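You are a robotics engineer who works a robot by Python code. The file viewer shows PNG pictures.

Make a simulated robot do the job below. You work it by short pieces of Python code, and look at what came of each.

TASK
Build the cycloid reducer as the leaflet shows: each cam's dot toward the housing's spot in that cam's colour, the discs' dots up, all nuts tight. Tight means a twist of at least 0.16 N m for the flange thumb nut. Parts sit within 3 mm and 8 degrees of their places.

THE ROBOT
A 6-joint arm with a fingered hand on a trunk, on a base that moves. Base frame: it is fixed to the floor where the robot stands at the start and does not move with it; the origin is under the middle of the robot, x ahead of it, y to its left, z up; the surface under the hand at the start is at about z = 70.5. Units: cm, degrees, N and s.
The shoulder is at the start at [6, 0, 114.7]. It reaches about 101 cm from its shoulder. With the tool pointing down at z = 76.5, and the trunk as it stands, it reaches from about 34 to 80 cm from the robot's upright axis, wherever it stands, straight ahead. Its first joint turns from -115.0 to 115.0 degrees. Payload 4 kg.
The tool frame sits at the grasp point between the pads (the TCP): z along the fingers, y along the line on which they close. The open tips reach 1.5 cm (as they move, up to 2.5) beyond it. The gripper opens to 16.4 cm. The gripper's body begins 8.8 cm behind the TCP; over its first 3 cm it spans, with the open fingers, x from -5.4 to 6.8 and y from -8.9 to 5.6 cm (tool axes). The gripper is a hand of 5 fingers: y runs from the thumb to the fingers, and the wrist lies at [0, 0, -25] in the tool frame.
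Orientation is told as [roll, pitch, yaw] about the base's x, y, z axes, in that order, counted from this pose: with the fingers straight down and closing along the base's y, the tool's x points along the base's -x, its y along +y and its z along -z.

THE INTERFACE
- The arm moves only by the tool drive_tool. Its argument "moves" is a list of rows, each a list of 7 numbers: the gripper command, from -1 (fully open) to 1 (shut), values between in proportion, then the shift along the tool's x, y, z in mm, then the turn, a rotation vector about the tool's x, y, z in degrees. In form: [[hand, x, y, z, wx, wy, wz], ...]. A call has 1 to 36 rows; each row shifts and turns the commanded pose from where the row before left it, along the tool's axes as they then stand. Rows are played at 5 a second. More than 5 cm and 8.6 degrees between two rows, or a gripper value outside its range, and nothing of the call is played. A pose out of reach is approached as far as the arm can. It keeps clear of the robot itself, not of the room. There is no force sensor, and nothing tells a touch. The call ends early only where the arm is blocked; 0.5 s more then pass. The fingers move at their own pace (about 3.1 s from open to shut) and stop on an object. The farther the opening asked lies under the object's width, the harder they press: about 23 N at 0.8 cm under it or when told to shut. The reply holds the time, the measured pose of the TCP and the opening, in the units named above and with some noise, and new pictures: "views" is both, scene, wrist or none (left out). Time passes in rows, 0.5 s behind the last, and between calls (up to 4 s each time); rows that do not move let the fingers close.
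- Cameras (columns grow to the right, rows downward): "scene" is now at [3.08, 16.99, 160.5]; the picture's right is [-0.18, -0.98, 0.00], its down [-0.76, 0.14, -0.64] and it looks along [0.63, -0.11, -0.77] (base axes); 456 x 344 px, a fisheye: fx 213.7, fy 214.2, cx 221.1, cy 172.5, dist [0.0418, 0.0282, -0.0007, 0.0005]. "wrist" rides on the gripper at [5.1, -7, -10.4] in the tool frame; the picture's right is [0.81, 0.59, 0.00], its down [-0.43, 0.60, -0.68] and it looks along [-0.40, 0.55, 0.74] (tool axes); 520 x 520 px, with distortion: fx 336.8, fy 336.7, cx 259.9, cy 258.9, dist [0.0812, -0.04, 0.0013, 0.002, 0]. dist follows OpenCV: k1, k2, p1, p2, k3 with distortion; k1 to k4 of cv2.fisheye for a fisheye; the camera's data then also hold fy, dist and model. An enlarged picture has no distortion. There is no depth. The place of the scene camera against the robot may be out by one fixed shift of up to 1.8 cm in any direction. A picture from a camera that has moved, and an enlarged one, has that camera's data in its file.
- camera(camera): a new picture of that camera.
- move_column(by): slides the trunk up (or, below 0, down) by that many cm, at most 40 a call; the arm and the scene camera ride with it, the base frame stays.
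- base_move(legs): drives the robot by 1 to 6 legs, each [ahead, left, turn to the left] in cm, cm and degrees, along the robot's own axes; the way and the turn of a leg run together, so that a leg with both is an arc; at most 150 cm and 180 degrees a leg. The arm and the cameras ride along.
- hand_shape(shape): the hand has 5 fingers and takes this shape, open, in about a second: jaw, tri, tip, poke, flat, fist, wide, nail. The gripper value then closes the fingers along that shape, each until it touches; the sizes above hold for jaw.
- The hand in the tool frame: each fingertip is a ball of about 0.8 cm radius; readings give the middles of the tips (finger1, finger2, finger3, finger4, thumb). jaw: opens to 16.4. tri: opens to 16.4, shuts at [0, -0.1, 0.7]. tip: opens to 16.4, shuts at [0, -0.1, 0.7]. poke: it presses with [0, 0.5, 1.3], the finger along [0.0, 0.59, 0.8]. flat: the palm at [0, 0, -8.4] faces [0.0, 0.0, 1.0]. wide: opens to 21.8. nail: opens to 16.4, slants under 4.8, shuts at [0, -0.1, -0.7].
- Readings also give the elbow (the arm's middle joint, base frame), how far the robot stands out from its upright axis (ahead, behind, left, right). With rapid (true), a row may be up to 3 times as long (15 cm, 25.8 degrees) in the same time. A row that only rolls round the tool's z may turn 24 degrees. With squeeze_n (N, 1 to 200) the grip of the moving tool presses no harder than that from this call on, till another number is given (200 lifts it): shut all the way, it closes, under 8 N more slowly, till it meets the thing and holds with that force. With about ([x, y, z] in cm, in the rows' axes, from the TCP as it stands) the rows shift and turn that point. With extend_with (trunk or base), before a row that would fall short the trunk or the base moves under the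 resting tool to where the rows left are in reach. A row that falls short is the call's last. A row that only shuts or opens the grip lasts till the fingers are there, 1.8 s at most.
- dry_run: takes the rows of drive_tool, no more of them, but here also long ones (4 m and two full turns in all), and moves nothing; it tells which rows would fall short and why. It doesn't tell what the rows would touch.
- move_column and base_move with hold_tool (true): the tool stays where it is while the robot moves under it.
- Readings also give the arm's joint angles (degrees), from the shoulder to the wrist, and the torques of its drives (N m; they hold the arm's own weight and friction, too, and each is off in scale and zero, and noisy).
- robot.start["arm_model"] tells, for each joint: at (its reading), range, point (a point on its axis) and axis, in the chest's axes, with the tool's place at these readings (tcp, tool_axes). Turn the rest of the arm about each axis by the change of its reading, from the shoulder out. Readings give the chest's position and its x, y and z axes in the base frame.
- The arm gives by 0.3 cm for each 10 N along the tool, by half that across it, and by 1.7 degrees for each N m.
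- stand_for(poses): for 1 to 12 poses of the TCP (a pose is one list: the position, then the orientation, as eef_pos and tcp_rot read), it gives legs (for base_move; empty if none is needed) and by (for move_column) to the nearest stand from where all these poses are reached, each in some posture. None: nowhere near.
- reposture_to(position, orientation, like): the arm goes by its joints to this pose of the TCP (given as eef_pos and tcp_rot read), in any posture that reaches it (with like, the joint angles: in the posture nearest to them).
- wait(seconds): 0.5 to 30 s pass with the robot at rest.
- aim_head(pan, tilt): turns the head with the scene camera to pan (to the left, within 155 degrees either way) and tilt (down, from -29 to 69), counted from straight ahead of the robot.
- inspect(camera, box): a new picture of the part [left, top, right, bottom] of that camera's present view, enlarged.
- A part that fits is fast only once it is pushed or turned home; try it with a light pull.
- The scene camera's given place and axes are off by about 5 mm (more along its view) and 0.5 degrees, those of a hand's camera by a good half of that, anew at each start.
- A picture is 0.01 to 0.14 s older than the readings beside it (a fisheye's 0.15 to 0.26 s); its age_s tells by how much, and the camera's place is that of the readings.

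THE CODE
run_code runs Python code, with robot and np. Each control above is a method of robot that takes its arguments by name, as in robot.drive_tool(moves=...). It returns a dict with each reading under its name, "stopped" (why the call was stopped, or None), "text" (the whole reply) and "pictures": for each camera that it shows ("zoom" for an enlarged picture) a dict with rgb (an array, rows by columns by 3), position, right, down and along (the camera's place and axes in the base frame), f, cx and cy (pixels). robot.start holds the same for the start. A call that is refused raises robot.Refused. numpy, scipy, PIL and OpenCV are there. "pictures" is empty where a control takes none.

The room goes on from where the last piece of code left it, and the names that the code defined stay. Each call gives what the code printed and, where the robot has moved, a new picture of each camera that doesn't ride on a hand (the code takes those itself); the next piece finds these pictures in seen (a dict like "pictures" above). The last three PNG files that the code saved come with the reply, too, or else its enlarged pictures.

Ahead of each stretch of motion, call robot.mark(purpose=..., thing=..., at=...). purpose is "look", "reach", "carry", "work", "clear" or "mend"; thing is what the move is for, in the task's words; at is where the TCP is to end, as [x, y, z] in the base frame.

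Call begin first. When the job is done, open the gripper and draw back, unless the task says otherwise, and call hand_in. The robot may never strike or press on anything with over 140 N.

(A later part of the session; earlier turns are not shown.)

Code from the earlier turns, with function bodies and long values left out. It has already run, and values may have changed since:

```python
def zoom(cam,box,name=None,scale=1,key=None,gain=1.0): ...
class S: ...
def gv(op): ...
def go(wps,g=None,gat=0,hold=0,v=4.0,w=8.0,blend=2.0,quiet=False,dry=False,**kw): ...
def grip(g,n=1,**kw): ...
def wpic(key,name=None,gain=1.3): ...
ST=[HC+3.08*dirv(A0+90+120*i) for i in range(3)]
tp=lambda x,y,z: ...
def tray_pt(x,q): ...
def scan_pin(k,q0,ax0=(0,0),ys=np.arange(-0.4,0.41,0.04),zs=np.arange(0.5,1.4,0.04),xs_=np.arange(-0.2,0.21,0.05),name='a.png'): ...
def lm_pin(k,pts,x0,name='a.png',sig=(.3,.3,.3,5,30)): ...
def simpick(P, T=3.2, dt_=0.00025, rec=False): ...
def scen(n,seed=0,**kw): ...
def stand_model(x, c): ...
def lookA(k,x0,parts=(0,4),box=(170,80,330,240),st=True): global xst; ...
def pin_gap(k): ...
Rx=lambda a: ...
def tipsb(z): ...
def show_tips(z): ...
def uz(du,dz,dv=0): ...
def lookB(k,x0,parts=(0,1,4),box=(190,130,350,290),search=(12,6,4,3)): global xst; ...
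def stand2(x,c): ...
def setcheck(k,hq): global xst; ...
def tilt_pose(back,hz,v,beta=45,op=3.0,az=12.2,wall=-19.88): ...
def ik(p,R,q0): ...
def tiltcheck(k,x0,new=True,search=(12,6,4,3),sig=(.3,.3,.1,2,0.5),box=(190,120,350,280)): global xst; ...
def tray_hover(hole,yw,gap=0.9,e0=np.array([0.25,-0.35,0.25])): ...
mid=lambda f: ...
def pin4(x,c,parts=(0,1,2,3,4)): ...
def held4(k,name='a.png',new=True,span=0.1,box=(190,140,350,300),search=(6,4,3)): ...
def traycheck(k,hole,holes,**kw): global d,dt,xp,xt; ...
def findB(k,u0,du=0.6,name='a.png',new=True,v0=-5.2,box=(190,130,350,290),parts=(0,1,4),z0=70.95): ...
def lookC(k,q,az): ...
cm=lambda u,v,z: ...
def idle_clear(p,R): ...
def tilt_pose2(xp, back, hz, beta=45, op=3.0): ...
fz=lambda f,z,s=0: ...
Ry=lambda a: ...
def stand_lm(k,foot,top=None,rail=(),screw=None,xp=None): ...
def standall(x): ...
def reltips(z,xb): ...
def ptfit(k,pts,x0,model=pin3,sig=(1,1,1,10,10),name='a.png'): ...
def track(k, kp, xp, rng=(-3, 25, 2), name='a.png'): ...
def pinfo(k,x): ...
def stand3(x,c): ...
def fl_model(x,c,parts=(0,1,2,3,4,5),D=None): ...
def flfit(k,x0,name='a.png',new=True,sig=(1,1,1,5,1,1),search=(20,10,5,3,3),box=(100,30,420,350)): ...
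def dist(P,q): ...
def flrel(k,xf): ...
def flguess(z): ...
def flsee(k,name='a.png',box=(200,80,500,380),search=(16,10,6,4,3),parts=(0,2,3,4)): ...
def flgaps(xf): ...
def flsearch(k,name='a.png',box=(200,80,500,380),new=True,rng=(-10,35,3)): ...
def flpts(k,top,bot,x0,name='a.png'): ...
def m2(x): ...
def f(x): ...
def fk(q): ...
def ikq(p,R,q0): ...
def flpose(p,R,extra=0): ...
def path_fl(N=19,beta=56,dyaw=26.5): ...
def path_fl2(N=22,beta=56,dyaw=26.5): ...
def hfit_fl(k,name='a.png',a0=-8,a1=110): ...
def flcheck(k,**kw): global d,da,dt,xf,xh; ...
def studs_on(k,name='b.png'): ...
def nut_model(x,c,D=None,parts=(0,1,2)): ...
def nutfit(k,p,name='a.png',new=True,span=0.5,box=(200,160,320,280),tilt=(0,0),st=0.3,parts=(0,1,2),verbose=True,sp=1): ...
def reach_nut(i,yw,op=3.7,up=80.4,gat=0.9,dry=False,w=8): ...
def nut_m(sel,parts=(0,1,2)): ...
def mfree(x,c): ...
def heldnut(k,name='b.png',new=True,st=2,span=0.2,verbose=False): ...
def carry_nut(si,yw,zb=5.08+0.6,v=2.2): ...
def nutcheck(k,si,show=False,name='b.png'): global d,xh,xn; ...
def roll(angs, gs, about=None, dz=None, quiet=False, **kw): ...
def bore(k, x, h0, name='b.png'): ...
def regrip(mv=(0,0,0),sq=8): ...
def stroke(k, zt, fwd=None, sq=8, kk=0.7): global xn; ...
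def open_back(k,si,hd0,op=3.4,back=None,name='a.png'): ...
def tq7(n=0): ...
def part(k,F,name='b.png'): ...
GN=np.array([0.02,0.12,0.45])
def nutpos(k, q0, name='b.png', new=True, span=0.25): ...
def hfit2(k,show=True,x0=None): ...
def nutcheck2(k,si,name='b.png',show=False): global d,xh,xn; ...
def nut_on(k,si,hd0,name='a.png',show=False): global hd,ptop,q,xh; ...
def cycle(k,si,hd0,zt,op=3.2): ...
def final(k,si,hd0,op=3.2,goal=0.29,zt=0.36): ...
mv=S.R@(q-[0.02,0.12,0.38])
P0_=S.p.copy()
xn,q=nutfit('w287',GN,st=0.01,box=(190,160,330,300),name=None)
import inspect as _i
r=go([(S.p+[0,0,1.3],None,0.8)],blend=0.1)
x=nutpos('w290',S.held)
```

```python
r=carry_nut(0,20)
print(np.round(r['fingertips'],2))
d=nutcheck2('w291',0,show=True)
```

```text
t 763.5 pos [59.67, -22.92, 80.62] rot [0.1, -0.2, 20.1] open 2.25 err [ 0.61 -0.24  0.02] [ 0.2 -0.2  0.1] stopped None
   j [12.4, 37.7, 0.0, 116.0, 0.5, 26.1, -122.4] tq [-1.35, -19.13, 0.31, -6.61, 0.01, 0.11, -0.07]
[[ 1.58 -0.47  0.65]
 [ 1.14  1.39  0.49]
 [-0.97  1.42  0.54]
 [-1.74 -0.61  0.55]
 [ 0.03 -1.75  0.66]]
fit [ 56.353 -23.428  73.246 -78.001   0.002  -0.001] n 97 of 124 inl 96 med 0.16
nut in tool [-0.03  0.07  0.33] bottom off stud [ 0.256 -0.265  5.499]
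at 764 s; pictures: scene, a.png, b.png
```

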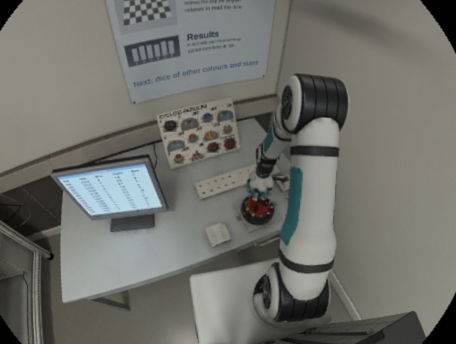

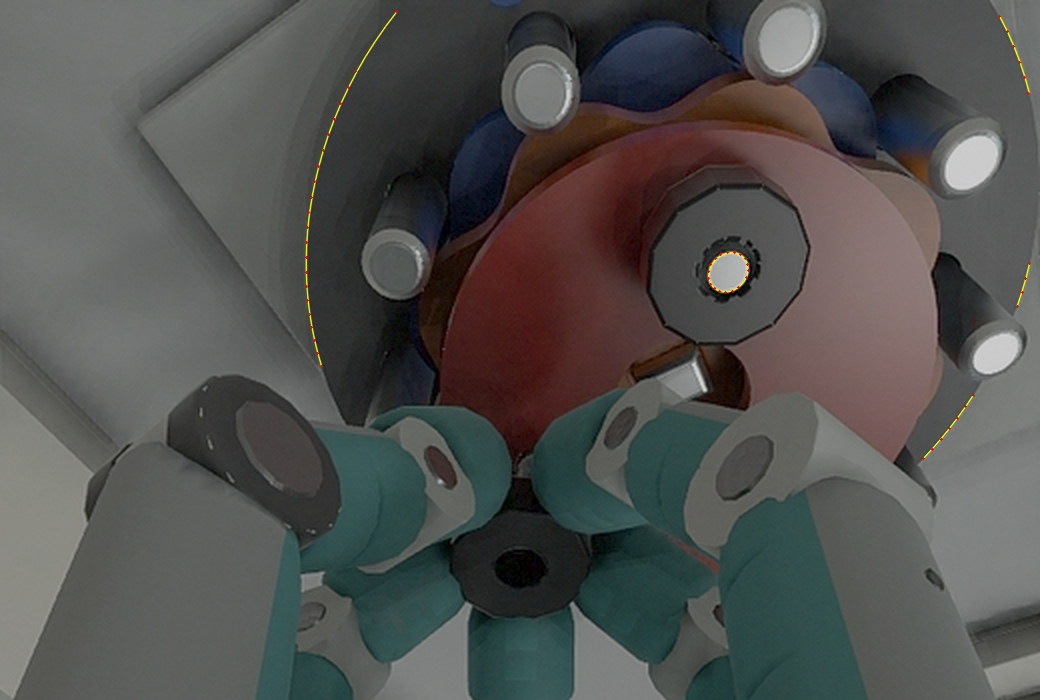

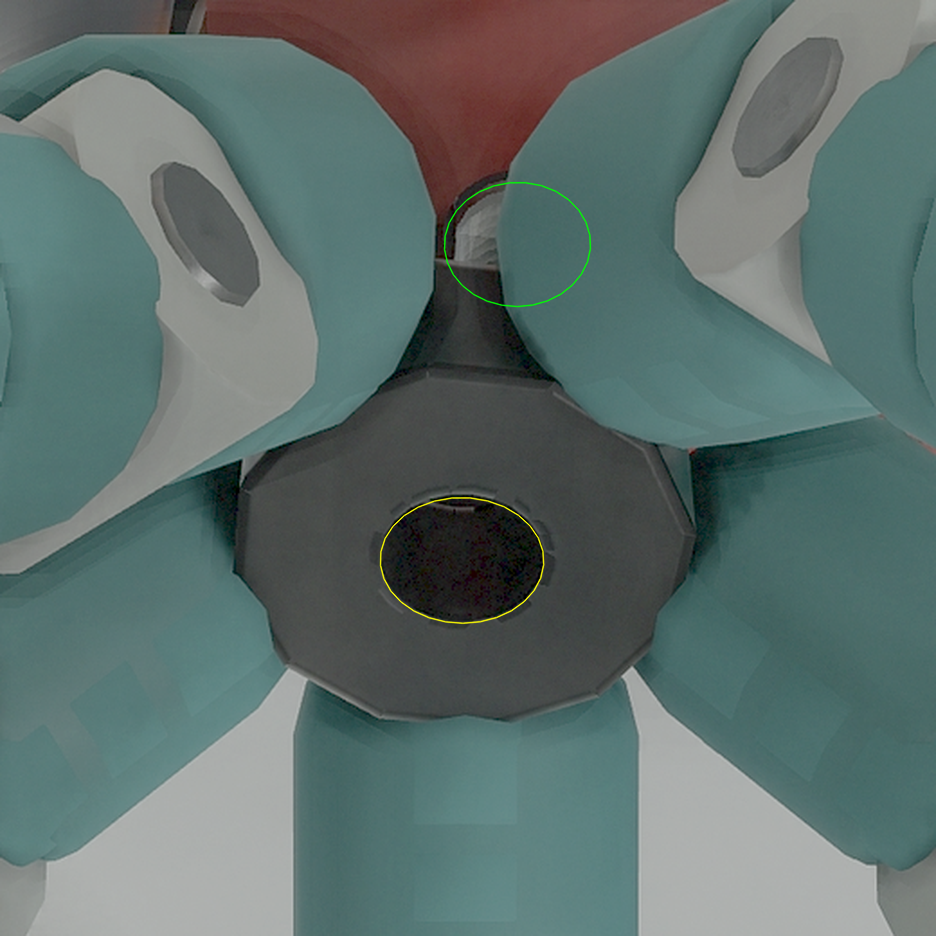

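```python
r=go([(S.p+[-0.85*d[0],-0.85*d[1],-(d[2]-5.27)],None,0.5)],blend=0.1)
d=nutcheck2('w292',0,show=True)
```

```text
t 764.1 pos [59.26, -22.76, 80.43] rot [0.0, -0.2, 20.0] open 2.24 err [ 0.42 -0.31  0.06] [ 0.1 -0.2  0. ] stopped None
   j [12.1, 37.5, 0.0, 116.7, 0.5, 25.5, -122.0] tq [-0.69, -18.56, 0.11, -6.43, 0.06, -0.07, -0.14]
fit [ 56.418 -23.374  73.363 -77.955   0.002   0.003] n 104 of 138 inl 104 med 0.11
nut in tool [-0.03  0.06  0.31] bottom off stud [-0.068  0.05   5.38 ]
at 764 s; pictures: scene, a.png, b.png
```

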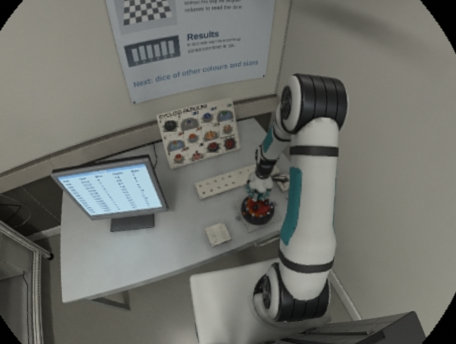

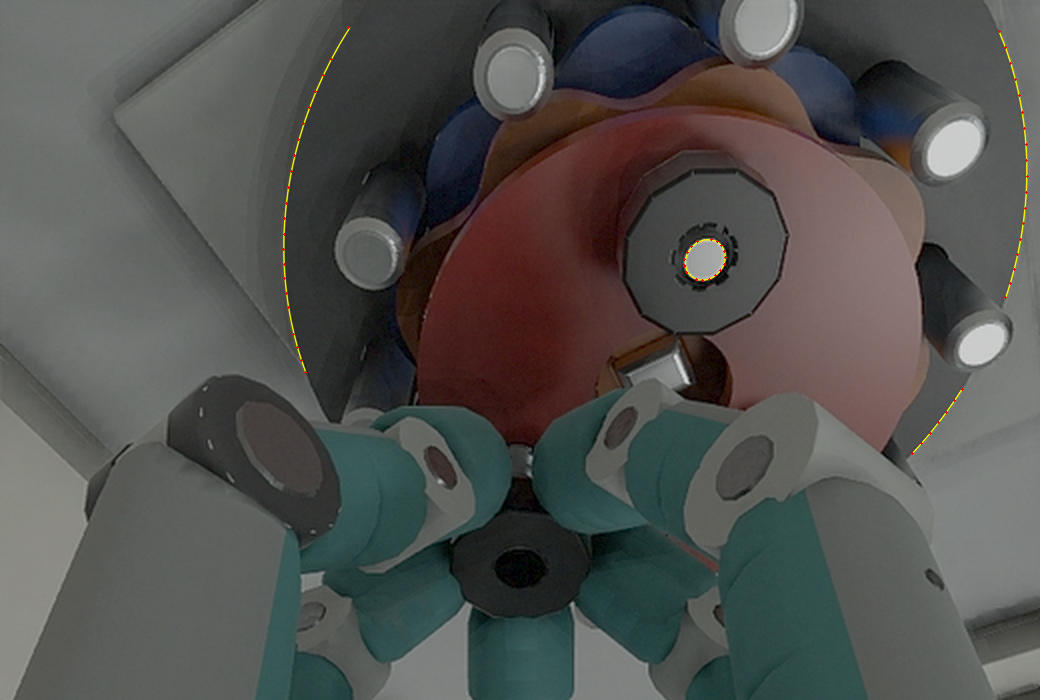

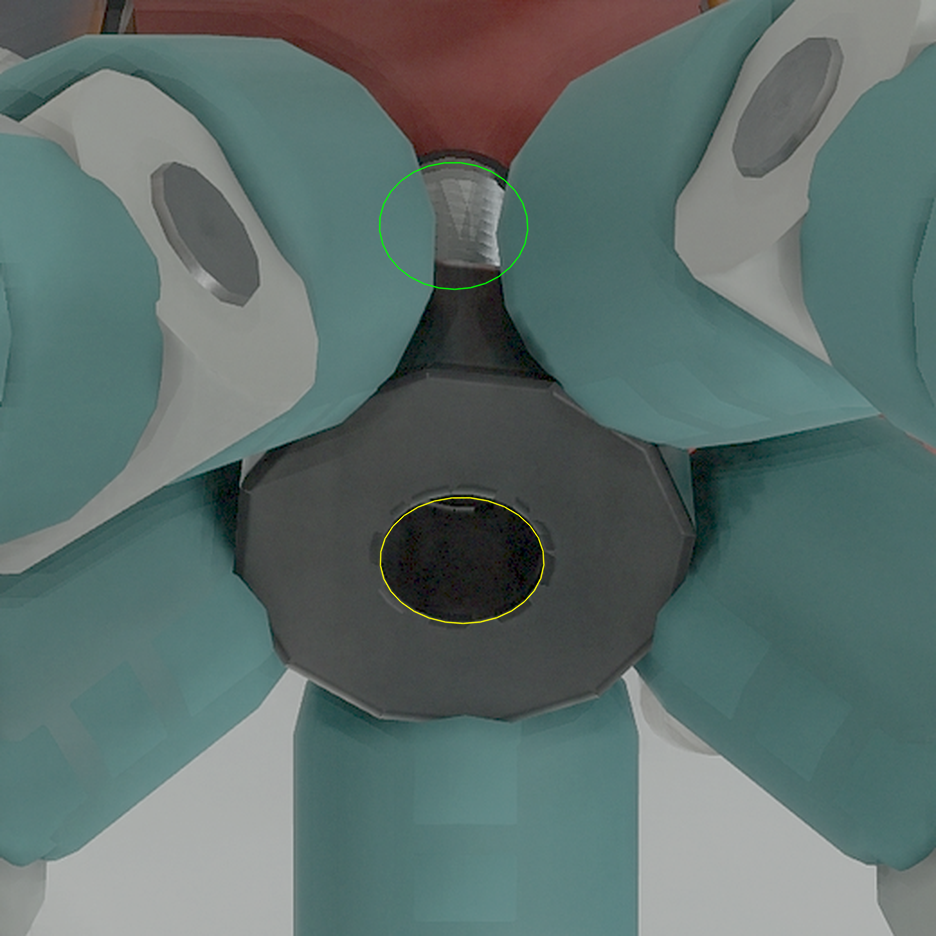

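```python
r=go([(S.p+[-0.5*d[0],-0.5*d[1],-0.2],None,0.5),(S.p+[-0.5*d[0],-0.5*d[1],-0.68],None,0.6)],blend=0.1)
print(np.round(r['fingertips'],2))
d=nutcheck2('w293',0,show=False)
```

```text
t 764.9 pos [59.25, -22.7, 79.66] rot [0.0, -0.3, 20.0] open 2.24 err [ 0.38 -0.22 -0.03] [ 0.1 -0.3 -0. ] stopped None
   j [12.2, 38.5, 0.0, 116.5, 0.5, 24.8, -122.1] tq [-0.4, -18.25, 0.23, -5.96, 0.04, 0.2, -0.14]
[[ 1.54 -0.49  0.57]
 [ 1.14  1.39  0.49]
 [-0.97  1.42  0.54]
 [-1.74 -0.61  0.55]
 [ 0.03 -1.75  0.66]]
fit [ 56.386 -23.319  73.342 -78.006   0.001  -0.002] n 87 of 100 inl 87 med 0.17
nut in tool [-0.04  0.07  0.33] bottom off stud [-0.068  0.054  4.683]
at 765 s; pictures: scene, b.png
```

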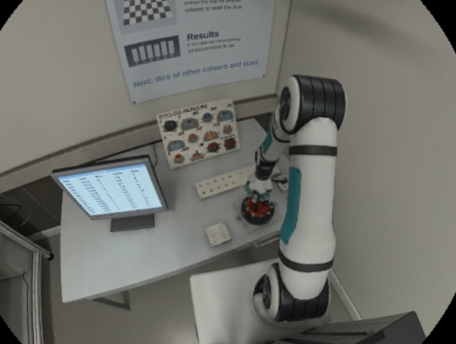

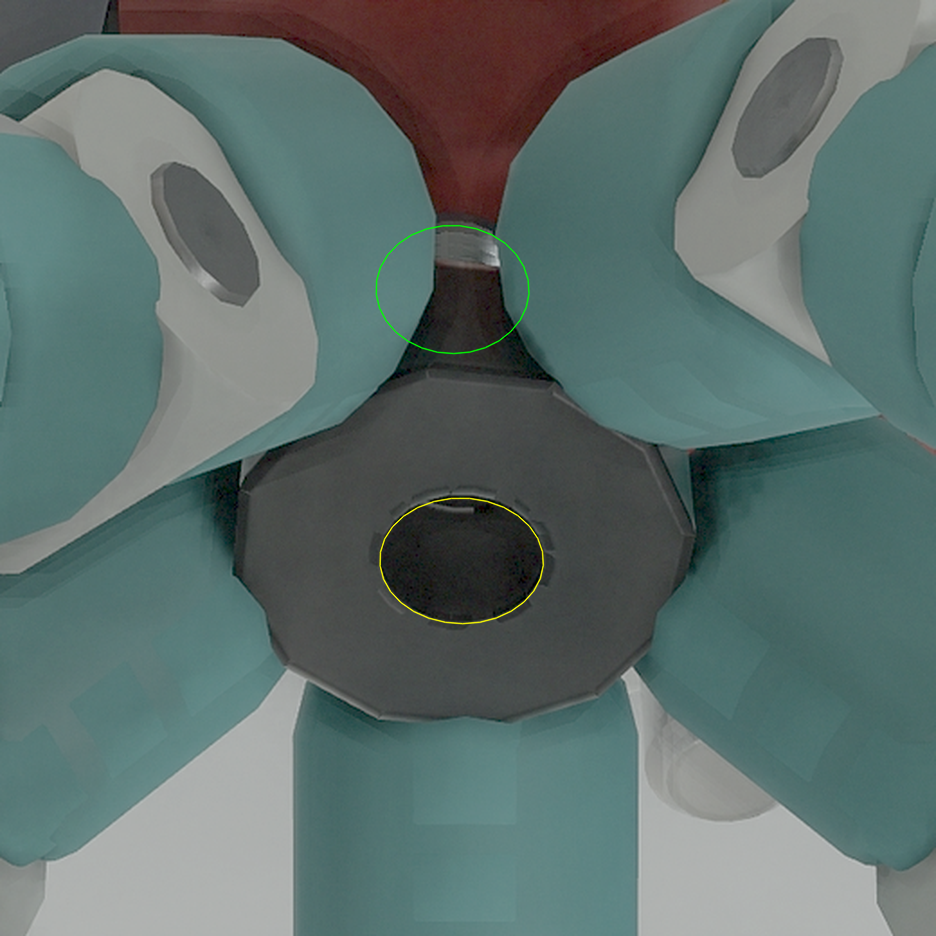

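```python
r=go([(S.p+[-0.4*d[0],-0.4*d[1],-(d[2]-3.93)],None,0.6)],blend=0.1)
print(np.round(r['fingertips'],2))
d=nutcheck2('w294',0,show=False)
```

```text
t 765.6 pos [59.29, -22.71, 78.99] rot [0.1, -0.3, 20.0] open 2.35 err [ 0.39 -0.21  0.05] [ 0.2 -0.2  0. ] stopped None
   j [12.1, 39.5, 0.0, 116.0, 0.5, 24.2, -122.1] tq [-2.17, -16.07, 0.17, -4.88, 0.11, 0.42, -0.06]
[[ 1.54 -0.49  0.57]
 [ 1.14  1.39  0.49]
 [-0.97  1.42  0.54]
 [-1.69 -0.52  0.6 ]
 [-0.07 -1.82  0.53]]
fit [ 56.411 -23.395  73.3   -78.005   0.     -0.002] n 83 of 98 inl 82 med 0.16
nut in tool [-0.05  0.07  0.26] bottom off stud [0.005 0.035 4.095]
at 766 s; pictures: scene, b.png
```

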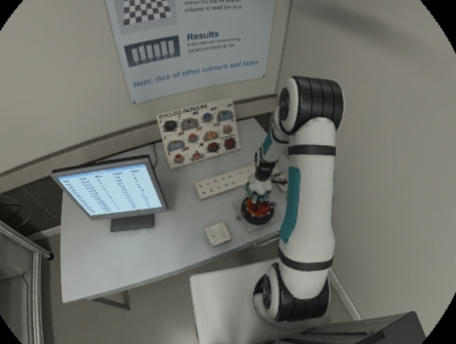

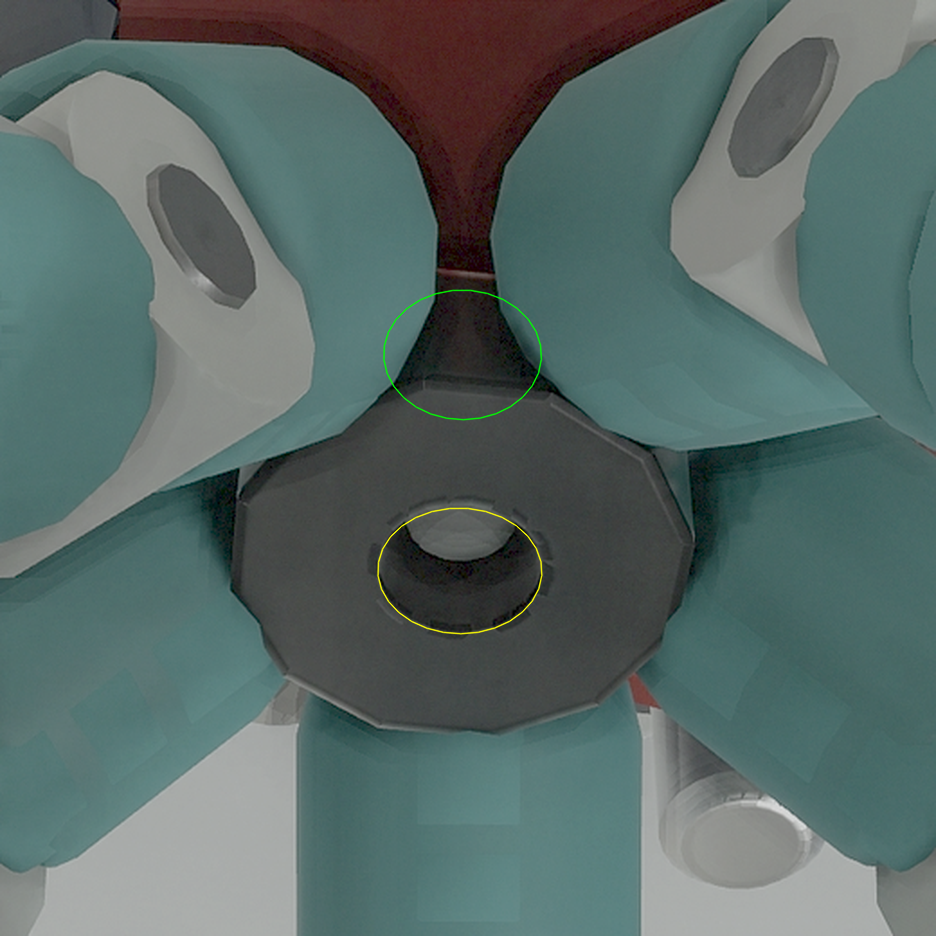

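```python
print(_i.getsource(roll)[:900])
robot.mark(purpose='work',thing='flange thumb nut',at=[59.3,-22.7,79.0])
F=[10,20]+[24]*9+[24,16]
print(sum(F))
r=roll(F,[1]*len(F));print('tips',np.round(r['fingertips'],2))
zoom('wrist',(200,170,320,290),'b.png',1.8,key='w295',gain=2.2);
```

```text
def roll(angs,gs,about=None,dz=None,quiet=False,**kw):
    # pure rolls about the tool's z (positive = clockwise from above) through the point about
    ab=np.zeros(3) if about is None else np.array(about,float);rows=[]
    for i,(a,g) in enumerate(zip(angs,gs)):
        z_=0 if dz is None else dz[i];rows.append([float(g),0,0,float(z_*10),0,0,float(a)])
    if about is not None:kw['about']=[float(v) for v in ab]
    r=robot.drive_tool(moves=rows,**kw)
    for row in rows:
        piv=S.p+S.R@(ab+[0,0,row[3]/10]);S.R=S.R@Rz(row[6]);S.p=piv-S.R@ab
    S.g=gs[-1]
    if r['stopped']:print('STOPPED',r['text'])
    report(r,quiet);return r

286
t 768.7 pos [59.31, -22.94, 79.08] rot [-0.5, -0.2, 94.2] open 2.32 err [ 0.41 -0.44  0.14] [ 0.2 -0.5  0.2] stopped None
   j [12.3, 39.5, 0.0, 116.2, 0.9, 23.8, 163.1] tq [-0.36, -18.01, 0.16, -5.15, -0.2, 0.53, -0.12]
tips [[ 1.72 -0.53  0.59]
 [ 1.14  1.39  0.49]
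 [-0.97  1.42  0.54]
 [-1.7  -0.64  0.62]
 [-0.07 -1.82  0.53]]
at 769 s; pictures: scene, b.png
```

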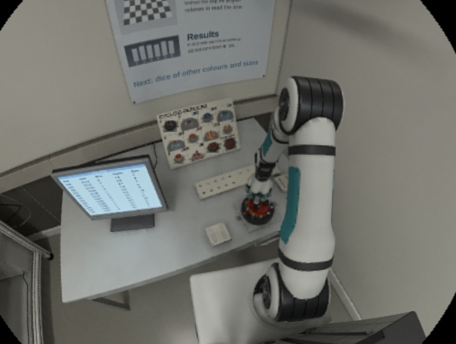

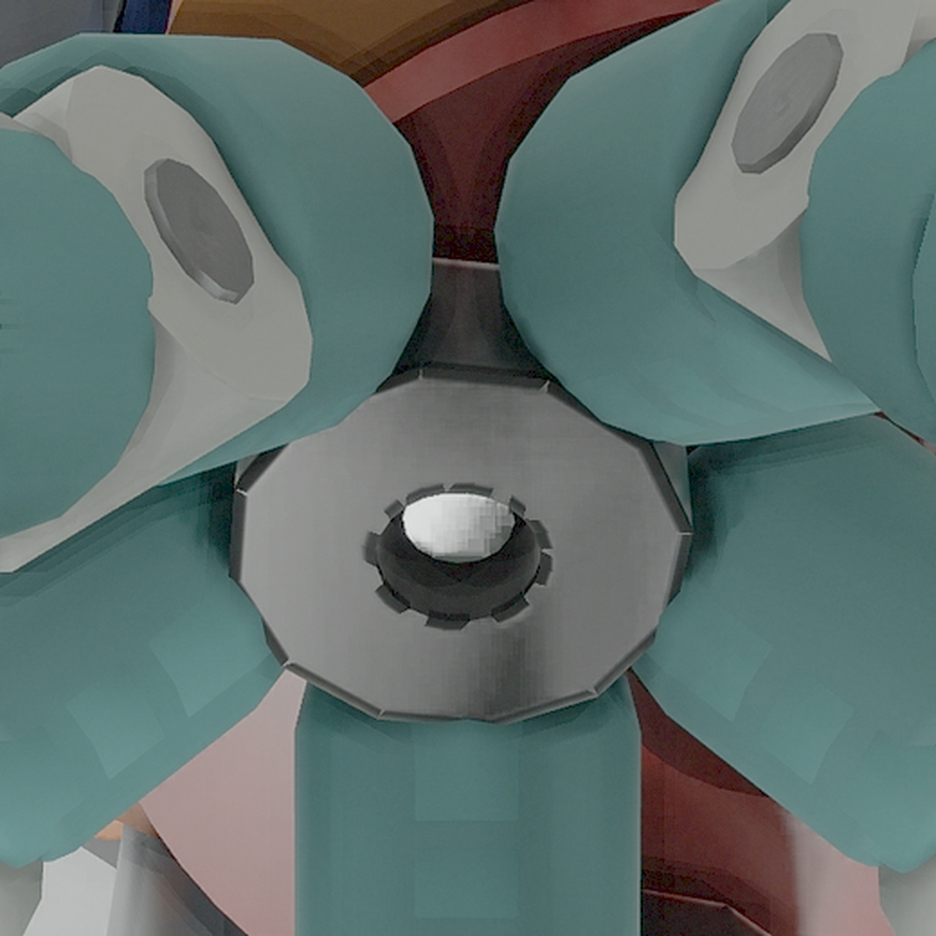

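```python
r=cycle(296,0,0.34,0.3,op=3.2)
```

```text
j7 -166.5 tq [-0.65, -18.83, 0.26, -6.14, -0.05, 0.0, -0.12]
fit [ 56.394 -23.484  73.306 -78.021   0.      0.   ] n 138 of 194 inl 134 med 0.15
stud seen off [-0.01  0.01] depth 0.346 nut top in tool [-0.09 -0.05  0.14]
grip: open 2.06 tip z [0.04 0.02 0.63] tq [-1.4, -19.42, 0.16, -5.78, 0.02, 0.12, -0.05]
t 779.1 pos [59.27, -22.86, 78.73] rot [-0.1, -0.1, 94.4] open 1.97 err [ 0.24 -0.38 -0.37] [ 0.1 -0.1  0.4] stopped None
   j [12.2, 39.7, 0.0, 116.0, 0.5, 24.1, 163.5] tq [0.06, -22.13, 0.13, -6.67, -0.11, 0.24, -0.13]
tips [ 0.04 -0.02  0.63]
at 779 s; pictures: scene, a.png, b.png
```

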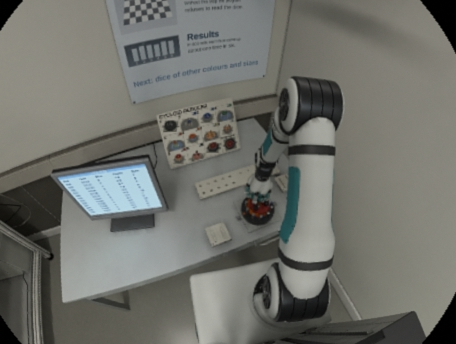

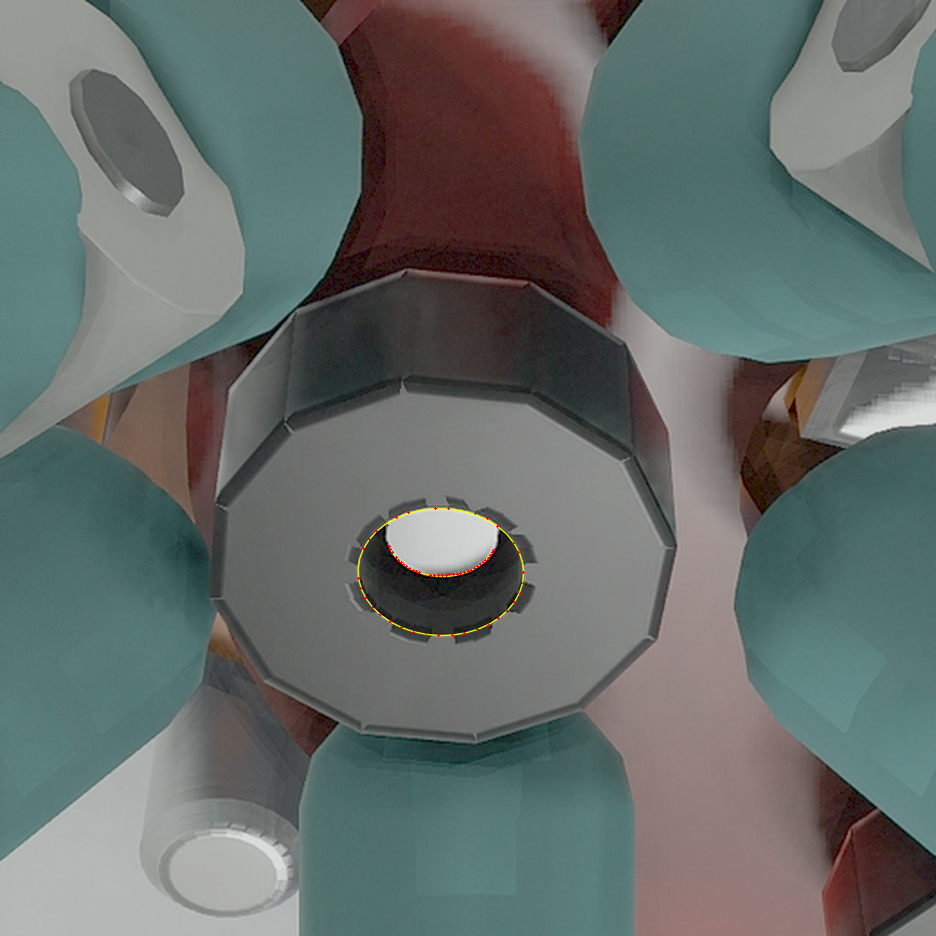

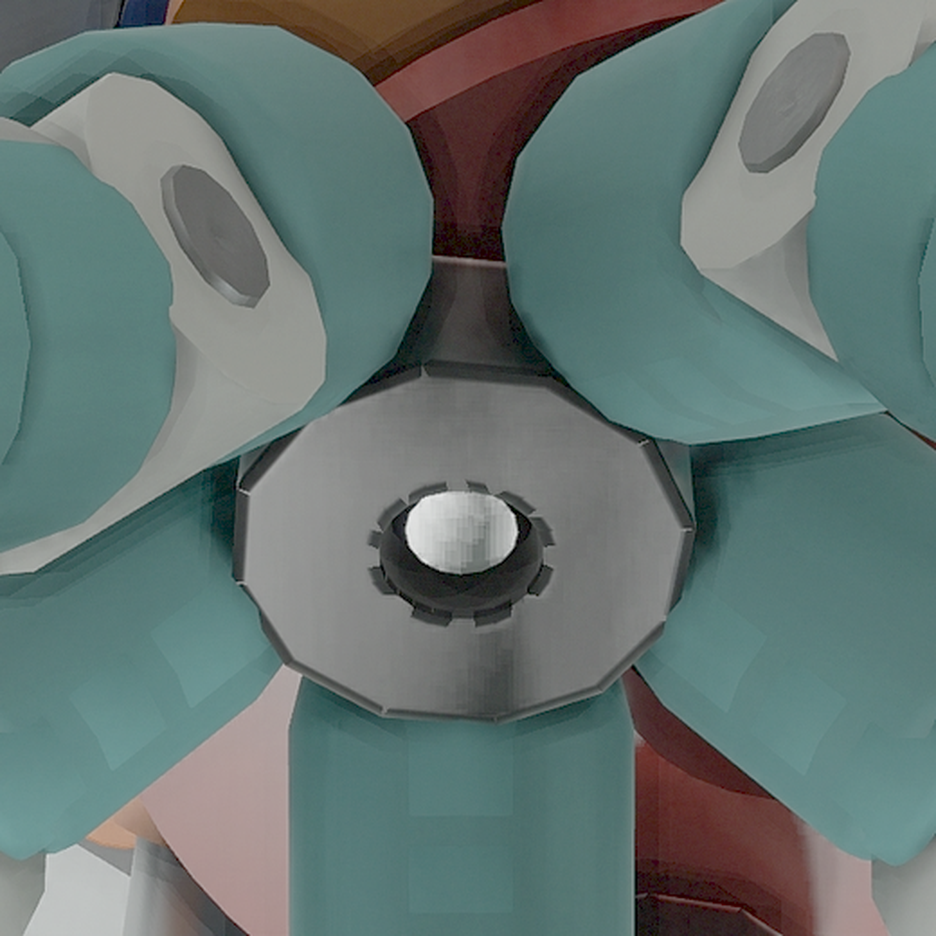

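```python
r=cycle(297,0,0.23,0.33,op=3.2)
```

```text
j7 -166.3 tq [-0.69, -19.89, 0.16, -5.96, 0.12, -0.11, -0.04]
fit [ 56.22  -23.404  73.285 -78.019   0.     -0.001] n 142 of 194 inl 134 med 0.14
stud seen off [-0.    0.02] depth 0.226 nut top in tool [-0.01  0.18  0.49]
grip: open 2.1 tip z [ 0.01 -0.03  0.62] tq [-0.94, -19.57, 0.26, -6.48, -0.1, -0.29, -0.09]
t 789.5 pos [59.3, -22.72, 78.94] rot [0.0, 0.0, 94.1] open 2.22 err [ 0.32 -0.29  0.01] [0.  0.  0.1] stopped None
   j [12.1, 39.8, 0.0, 116.0, 0.3, 24.0, 164.1] tq [-0.82, -20.28, 0.04, -6.44, -0.18, 0.3, -0.09]
tips [ 0.02 -0.07  0.62]
at 790 s; pictures: scene, a.png, b.png
```

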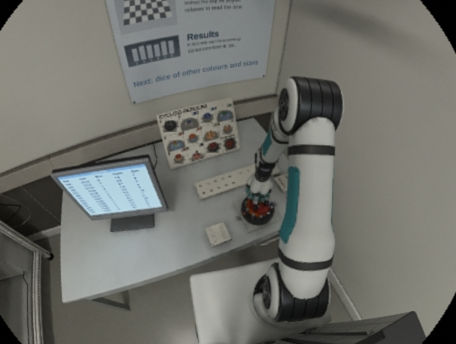

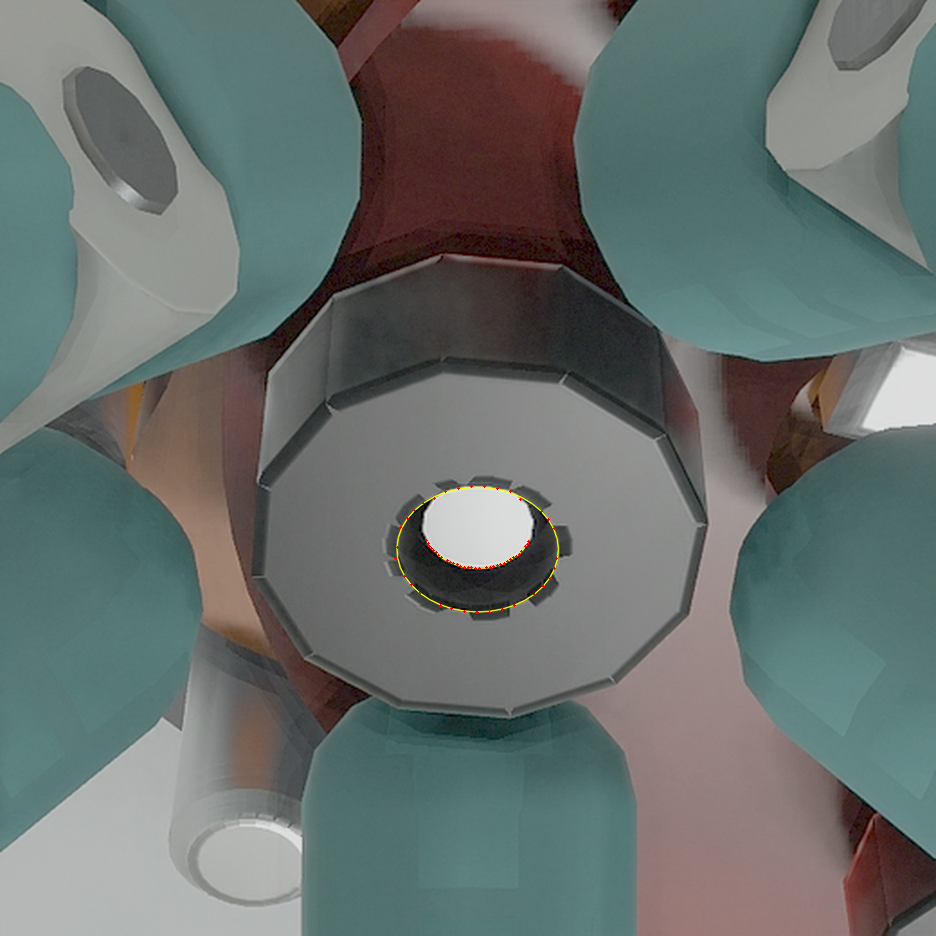

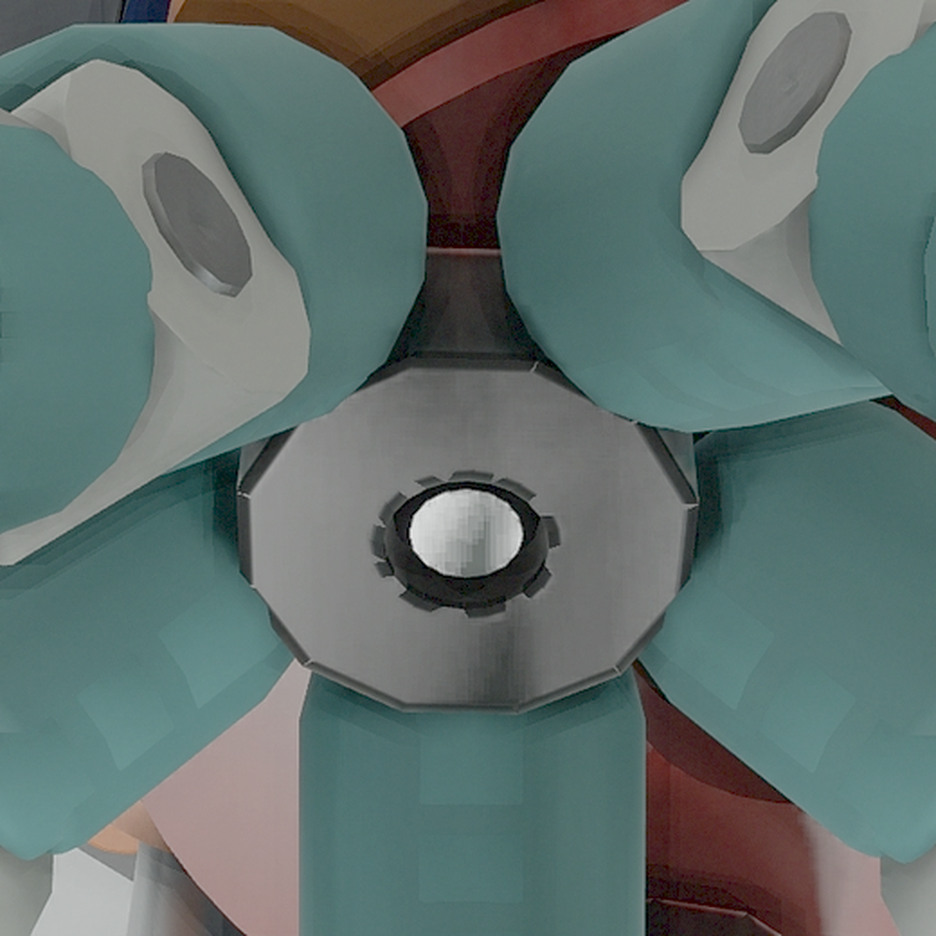

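```python
r=cycle(298,0,0.11,0.3,op=3.2)
```

```text
j7 -165.9 tq [-1.4, -18.84, 0.18, -6.13, -0.04, -0.07, -0.07]
fit [ 56.39  -23.385  73.357 -78.001   0.      0.001] n 145 of 194 inl 140 med 0.17
stud seen off [-0.02  0.01] depth 0.116 nut top in tool [-0.1  -0.07  0.47]
grip: open 1.99 tip z [ 0.03 -0.01  0.67] tq [-1.19, -19.03, 0.2, -5.92, -0.01, -0.04, -0.09]
t 799.5 pos [59.4, -22.66, 78.76] rot [-0.2, -0.1, 94.0] open 1.99 err [ 0.27 -0.25 -0.  ] [ 0.1 -0.2 -0. ] stopped None
   j [12.0, 40.1, 0.0, 115.7, 0.3, 24.0, 164.2] tq [-2.26, -21.42, 0.23, -8.1, 0.08, -0.62, -0.06]
tips [0.04 0.   0.63]
at 800 s; pictures: scene, a.png, b.png
```

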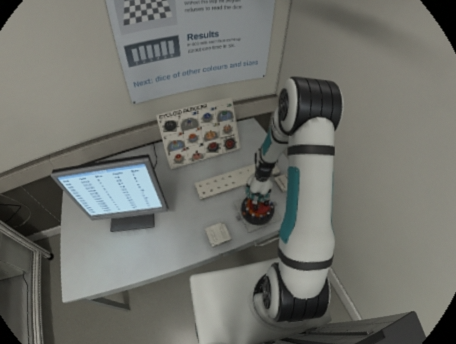

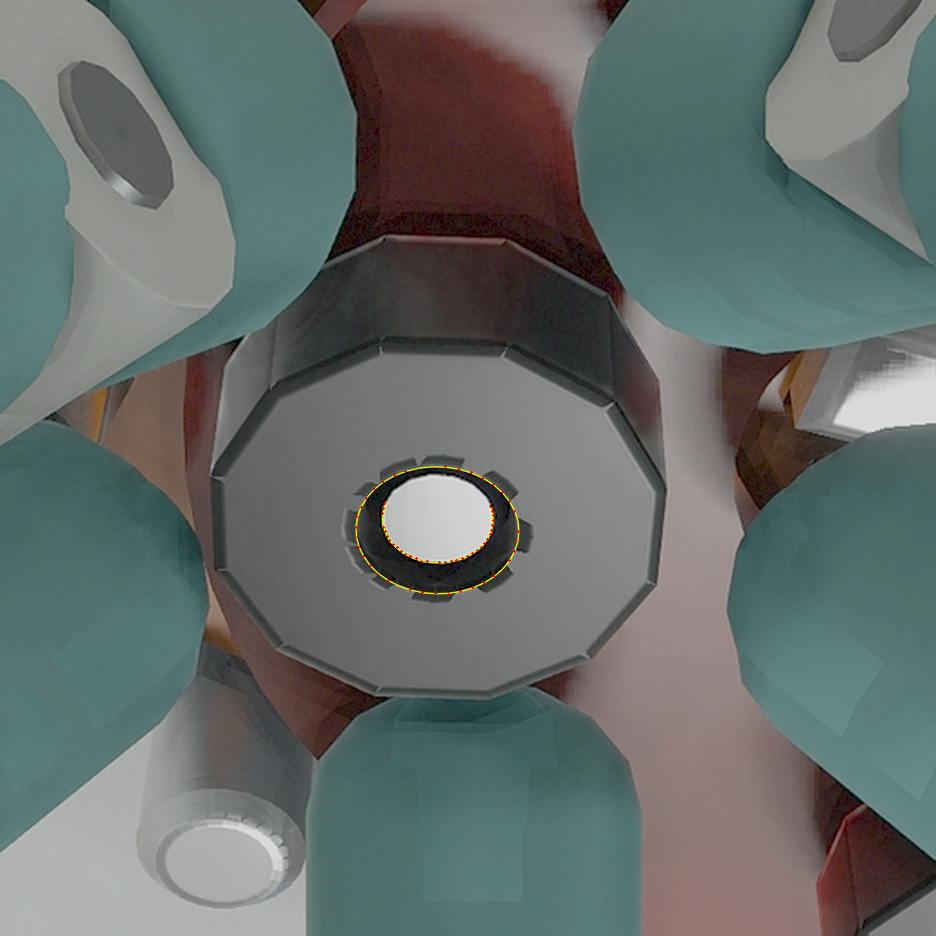

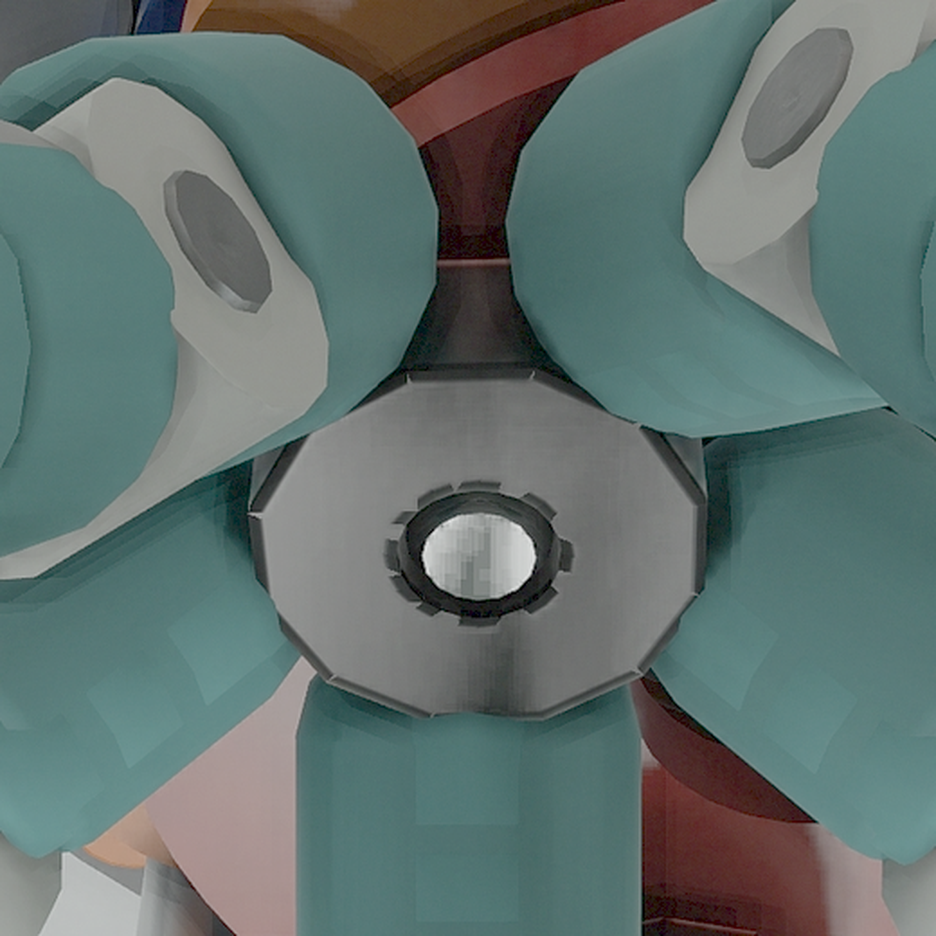

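```python
r=final(299,0,0.0)
```

```text
j7 -165.8 tq [-0.78, -19.51, 0.13, -5.89, -0.06, 0.01, -0.02]
fit [ 56.38  -23.426  73.304 -77.69    0.     -0.001] n 126 of 170 inl 119 med 0.15
stud seen off [-0.    0.02] depth 0.004 nut top in tool [0.09 0.12 0.31]
grip: open 1.85 tip z [0.05 0.06 0.68] tq [-1.29, -18.56, 0.26, -5.5, 0.03, 0.01, -0.07]
free run 164
j7 -1.1 tq [-2.09, -19.93, 0.27, -7.12, 0.42, -0.56, 0.0] rot err [-0.2 -0.3  0. ] open 1.85
   finger twist -3.9 tip z 0.66
j7 22.5 tq [-1.96, -20.12, 0.05, -7.51, 0.54, -0.5, 0.19] rot err [-0.1  0.2  0.4] open 1.86
   finger twist -4.1 tip z 0.68
j7 35.2 tq [-0.43, -19.76, 0.16, -7.68, 0.2, -0.55, 0.29] rot err [ 0.1 -0.1  1. ] open 1.78
   finger twist -4.7 tip z 0.67
at 809 s; pictures: scene, a.png, b.png
```

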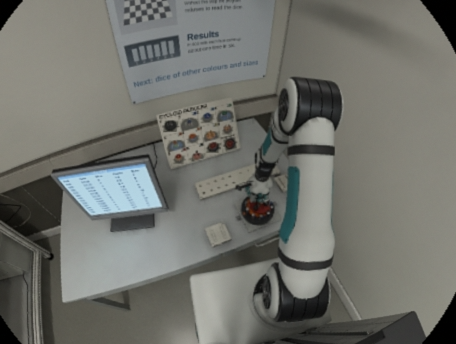

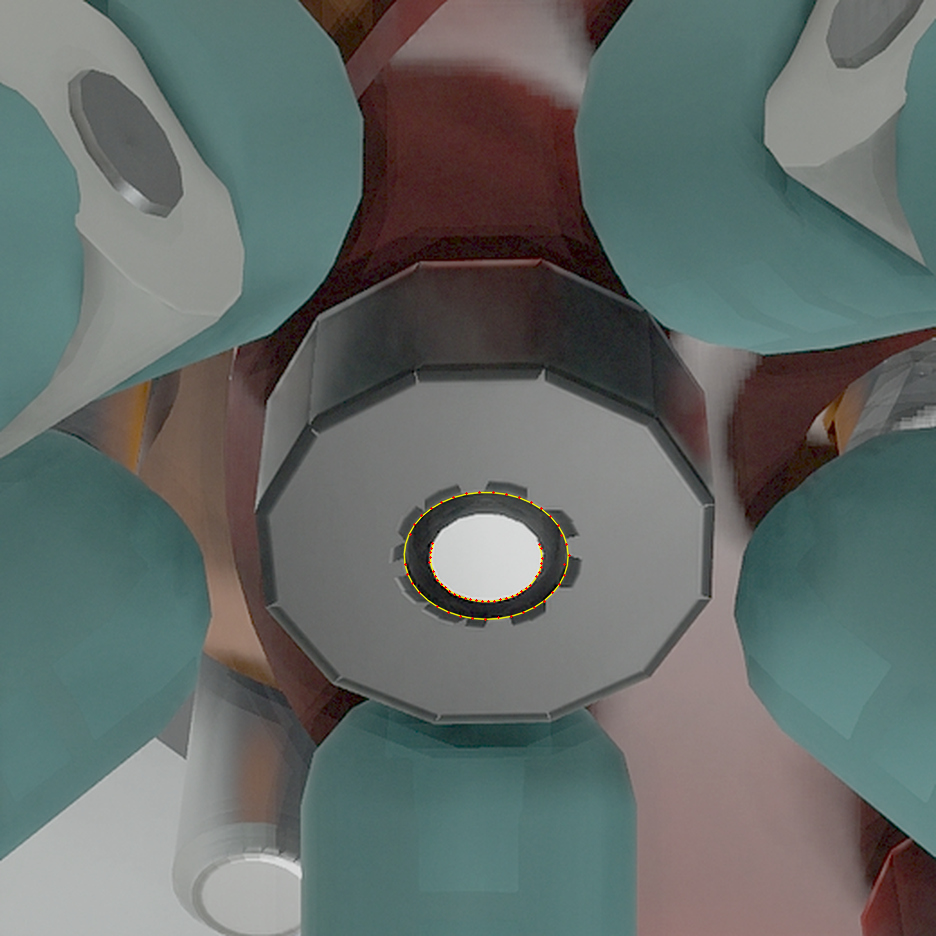

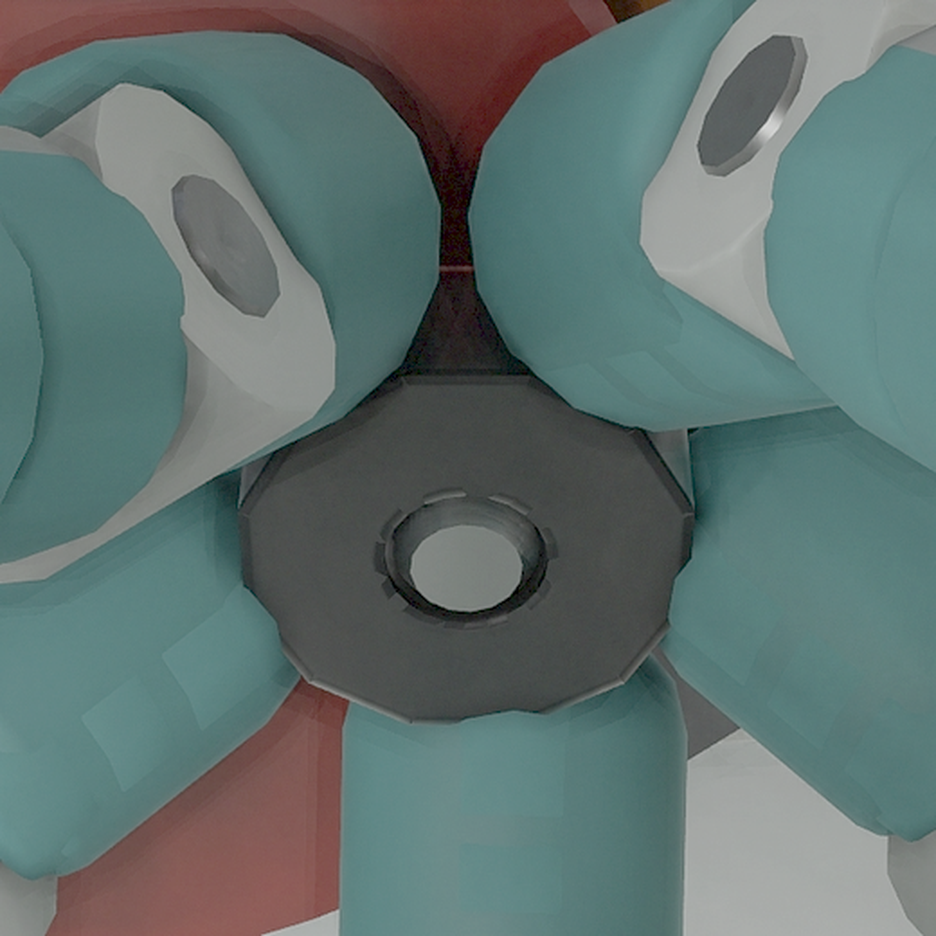

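```python
print(S.p, S.last['tcp_rot'])
cam=S.R@np.array([5.1,-7,-10.4]); al=S.R@np.array([-0.40,0.55,0.74]); print(cam.round(2),al.round(2))
```

```text
[ 59.128 -22.413  78.762] [0.0, 0.1, -137.0]
[-0.89  8.62 10.4 ] [ 0.07 -0.68 -0.74]
at 809 s; pictures: none, as the robot has not moved
```

```python
robot.mark(purpose='clear',thing='flange thumb nut',at=[56.3,-21.0,89.0])
r=grip(gv(3.2),n=1,squeeze_n=200,quiet=True)
if r['opening']<2.7: r=grip(gv(3.2),n=1,quiet=True)
print(r['opening'])
r=go([(S.p+[0,0,2.8],None,1.0),(np.array([56.3,-21.0,89.0]),None,1.3)],g=-1.0,gat=1.0,blend=0.8,hold=2)
wpic('w300','a.png',gain=1.5);
zoom('wrist',(110,0,410,300),'b.png',2,key='w301',gain=1.5);
```

```text
3.39
t 813.7 pos [56.49, -21.29, 89.05] rot [0.0, -0.1, -137.9] open 16.27 err [ 0.19 -0.29  0.05] [-0.1  0.1  0.1] stopped None
   j [11.0, 22.8, 0.0, 123.6, 0.1, 33.4, 37.2] tq [-1.12, -15.83, 0.19, -7.26, 0.06, 0.05, -0.09]
at 814 s; pictures: scene, a.png, b.png
```

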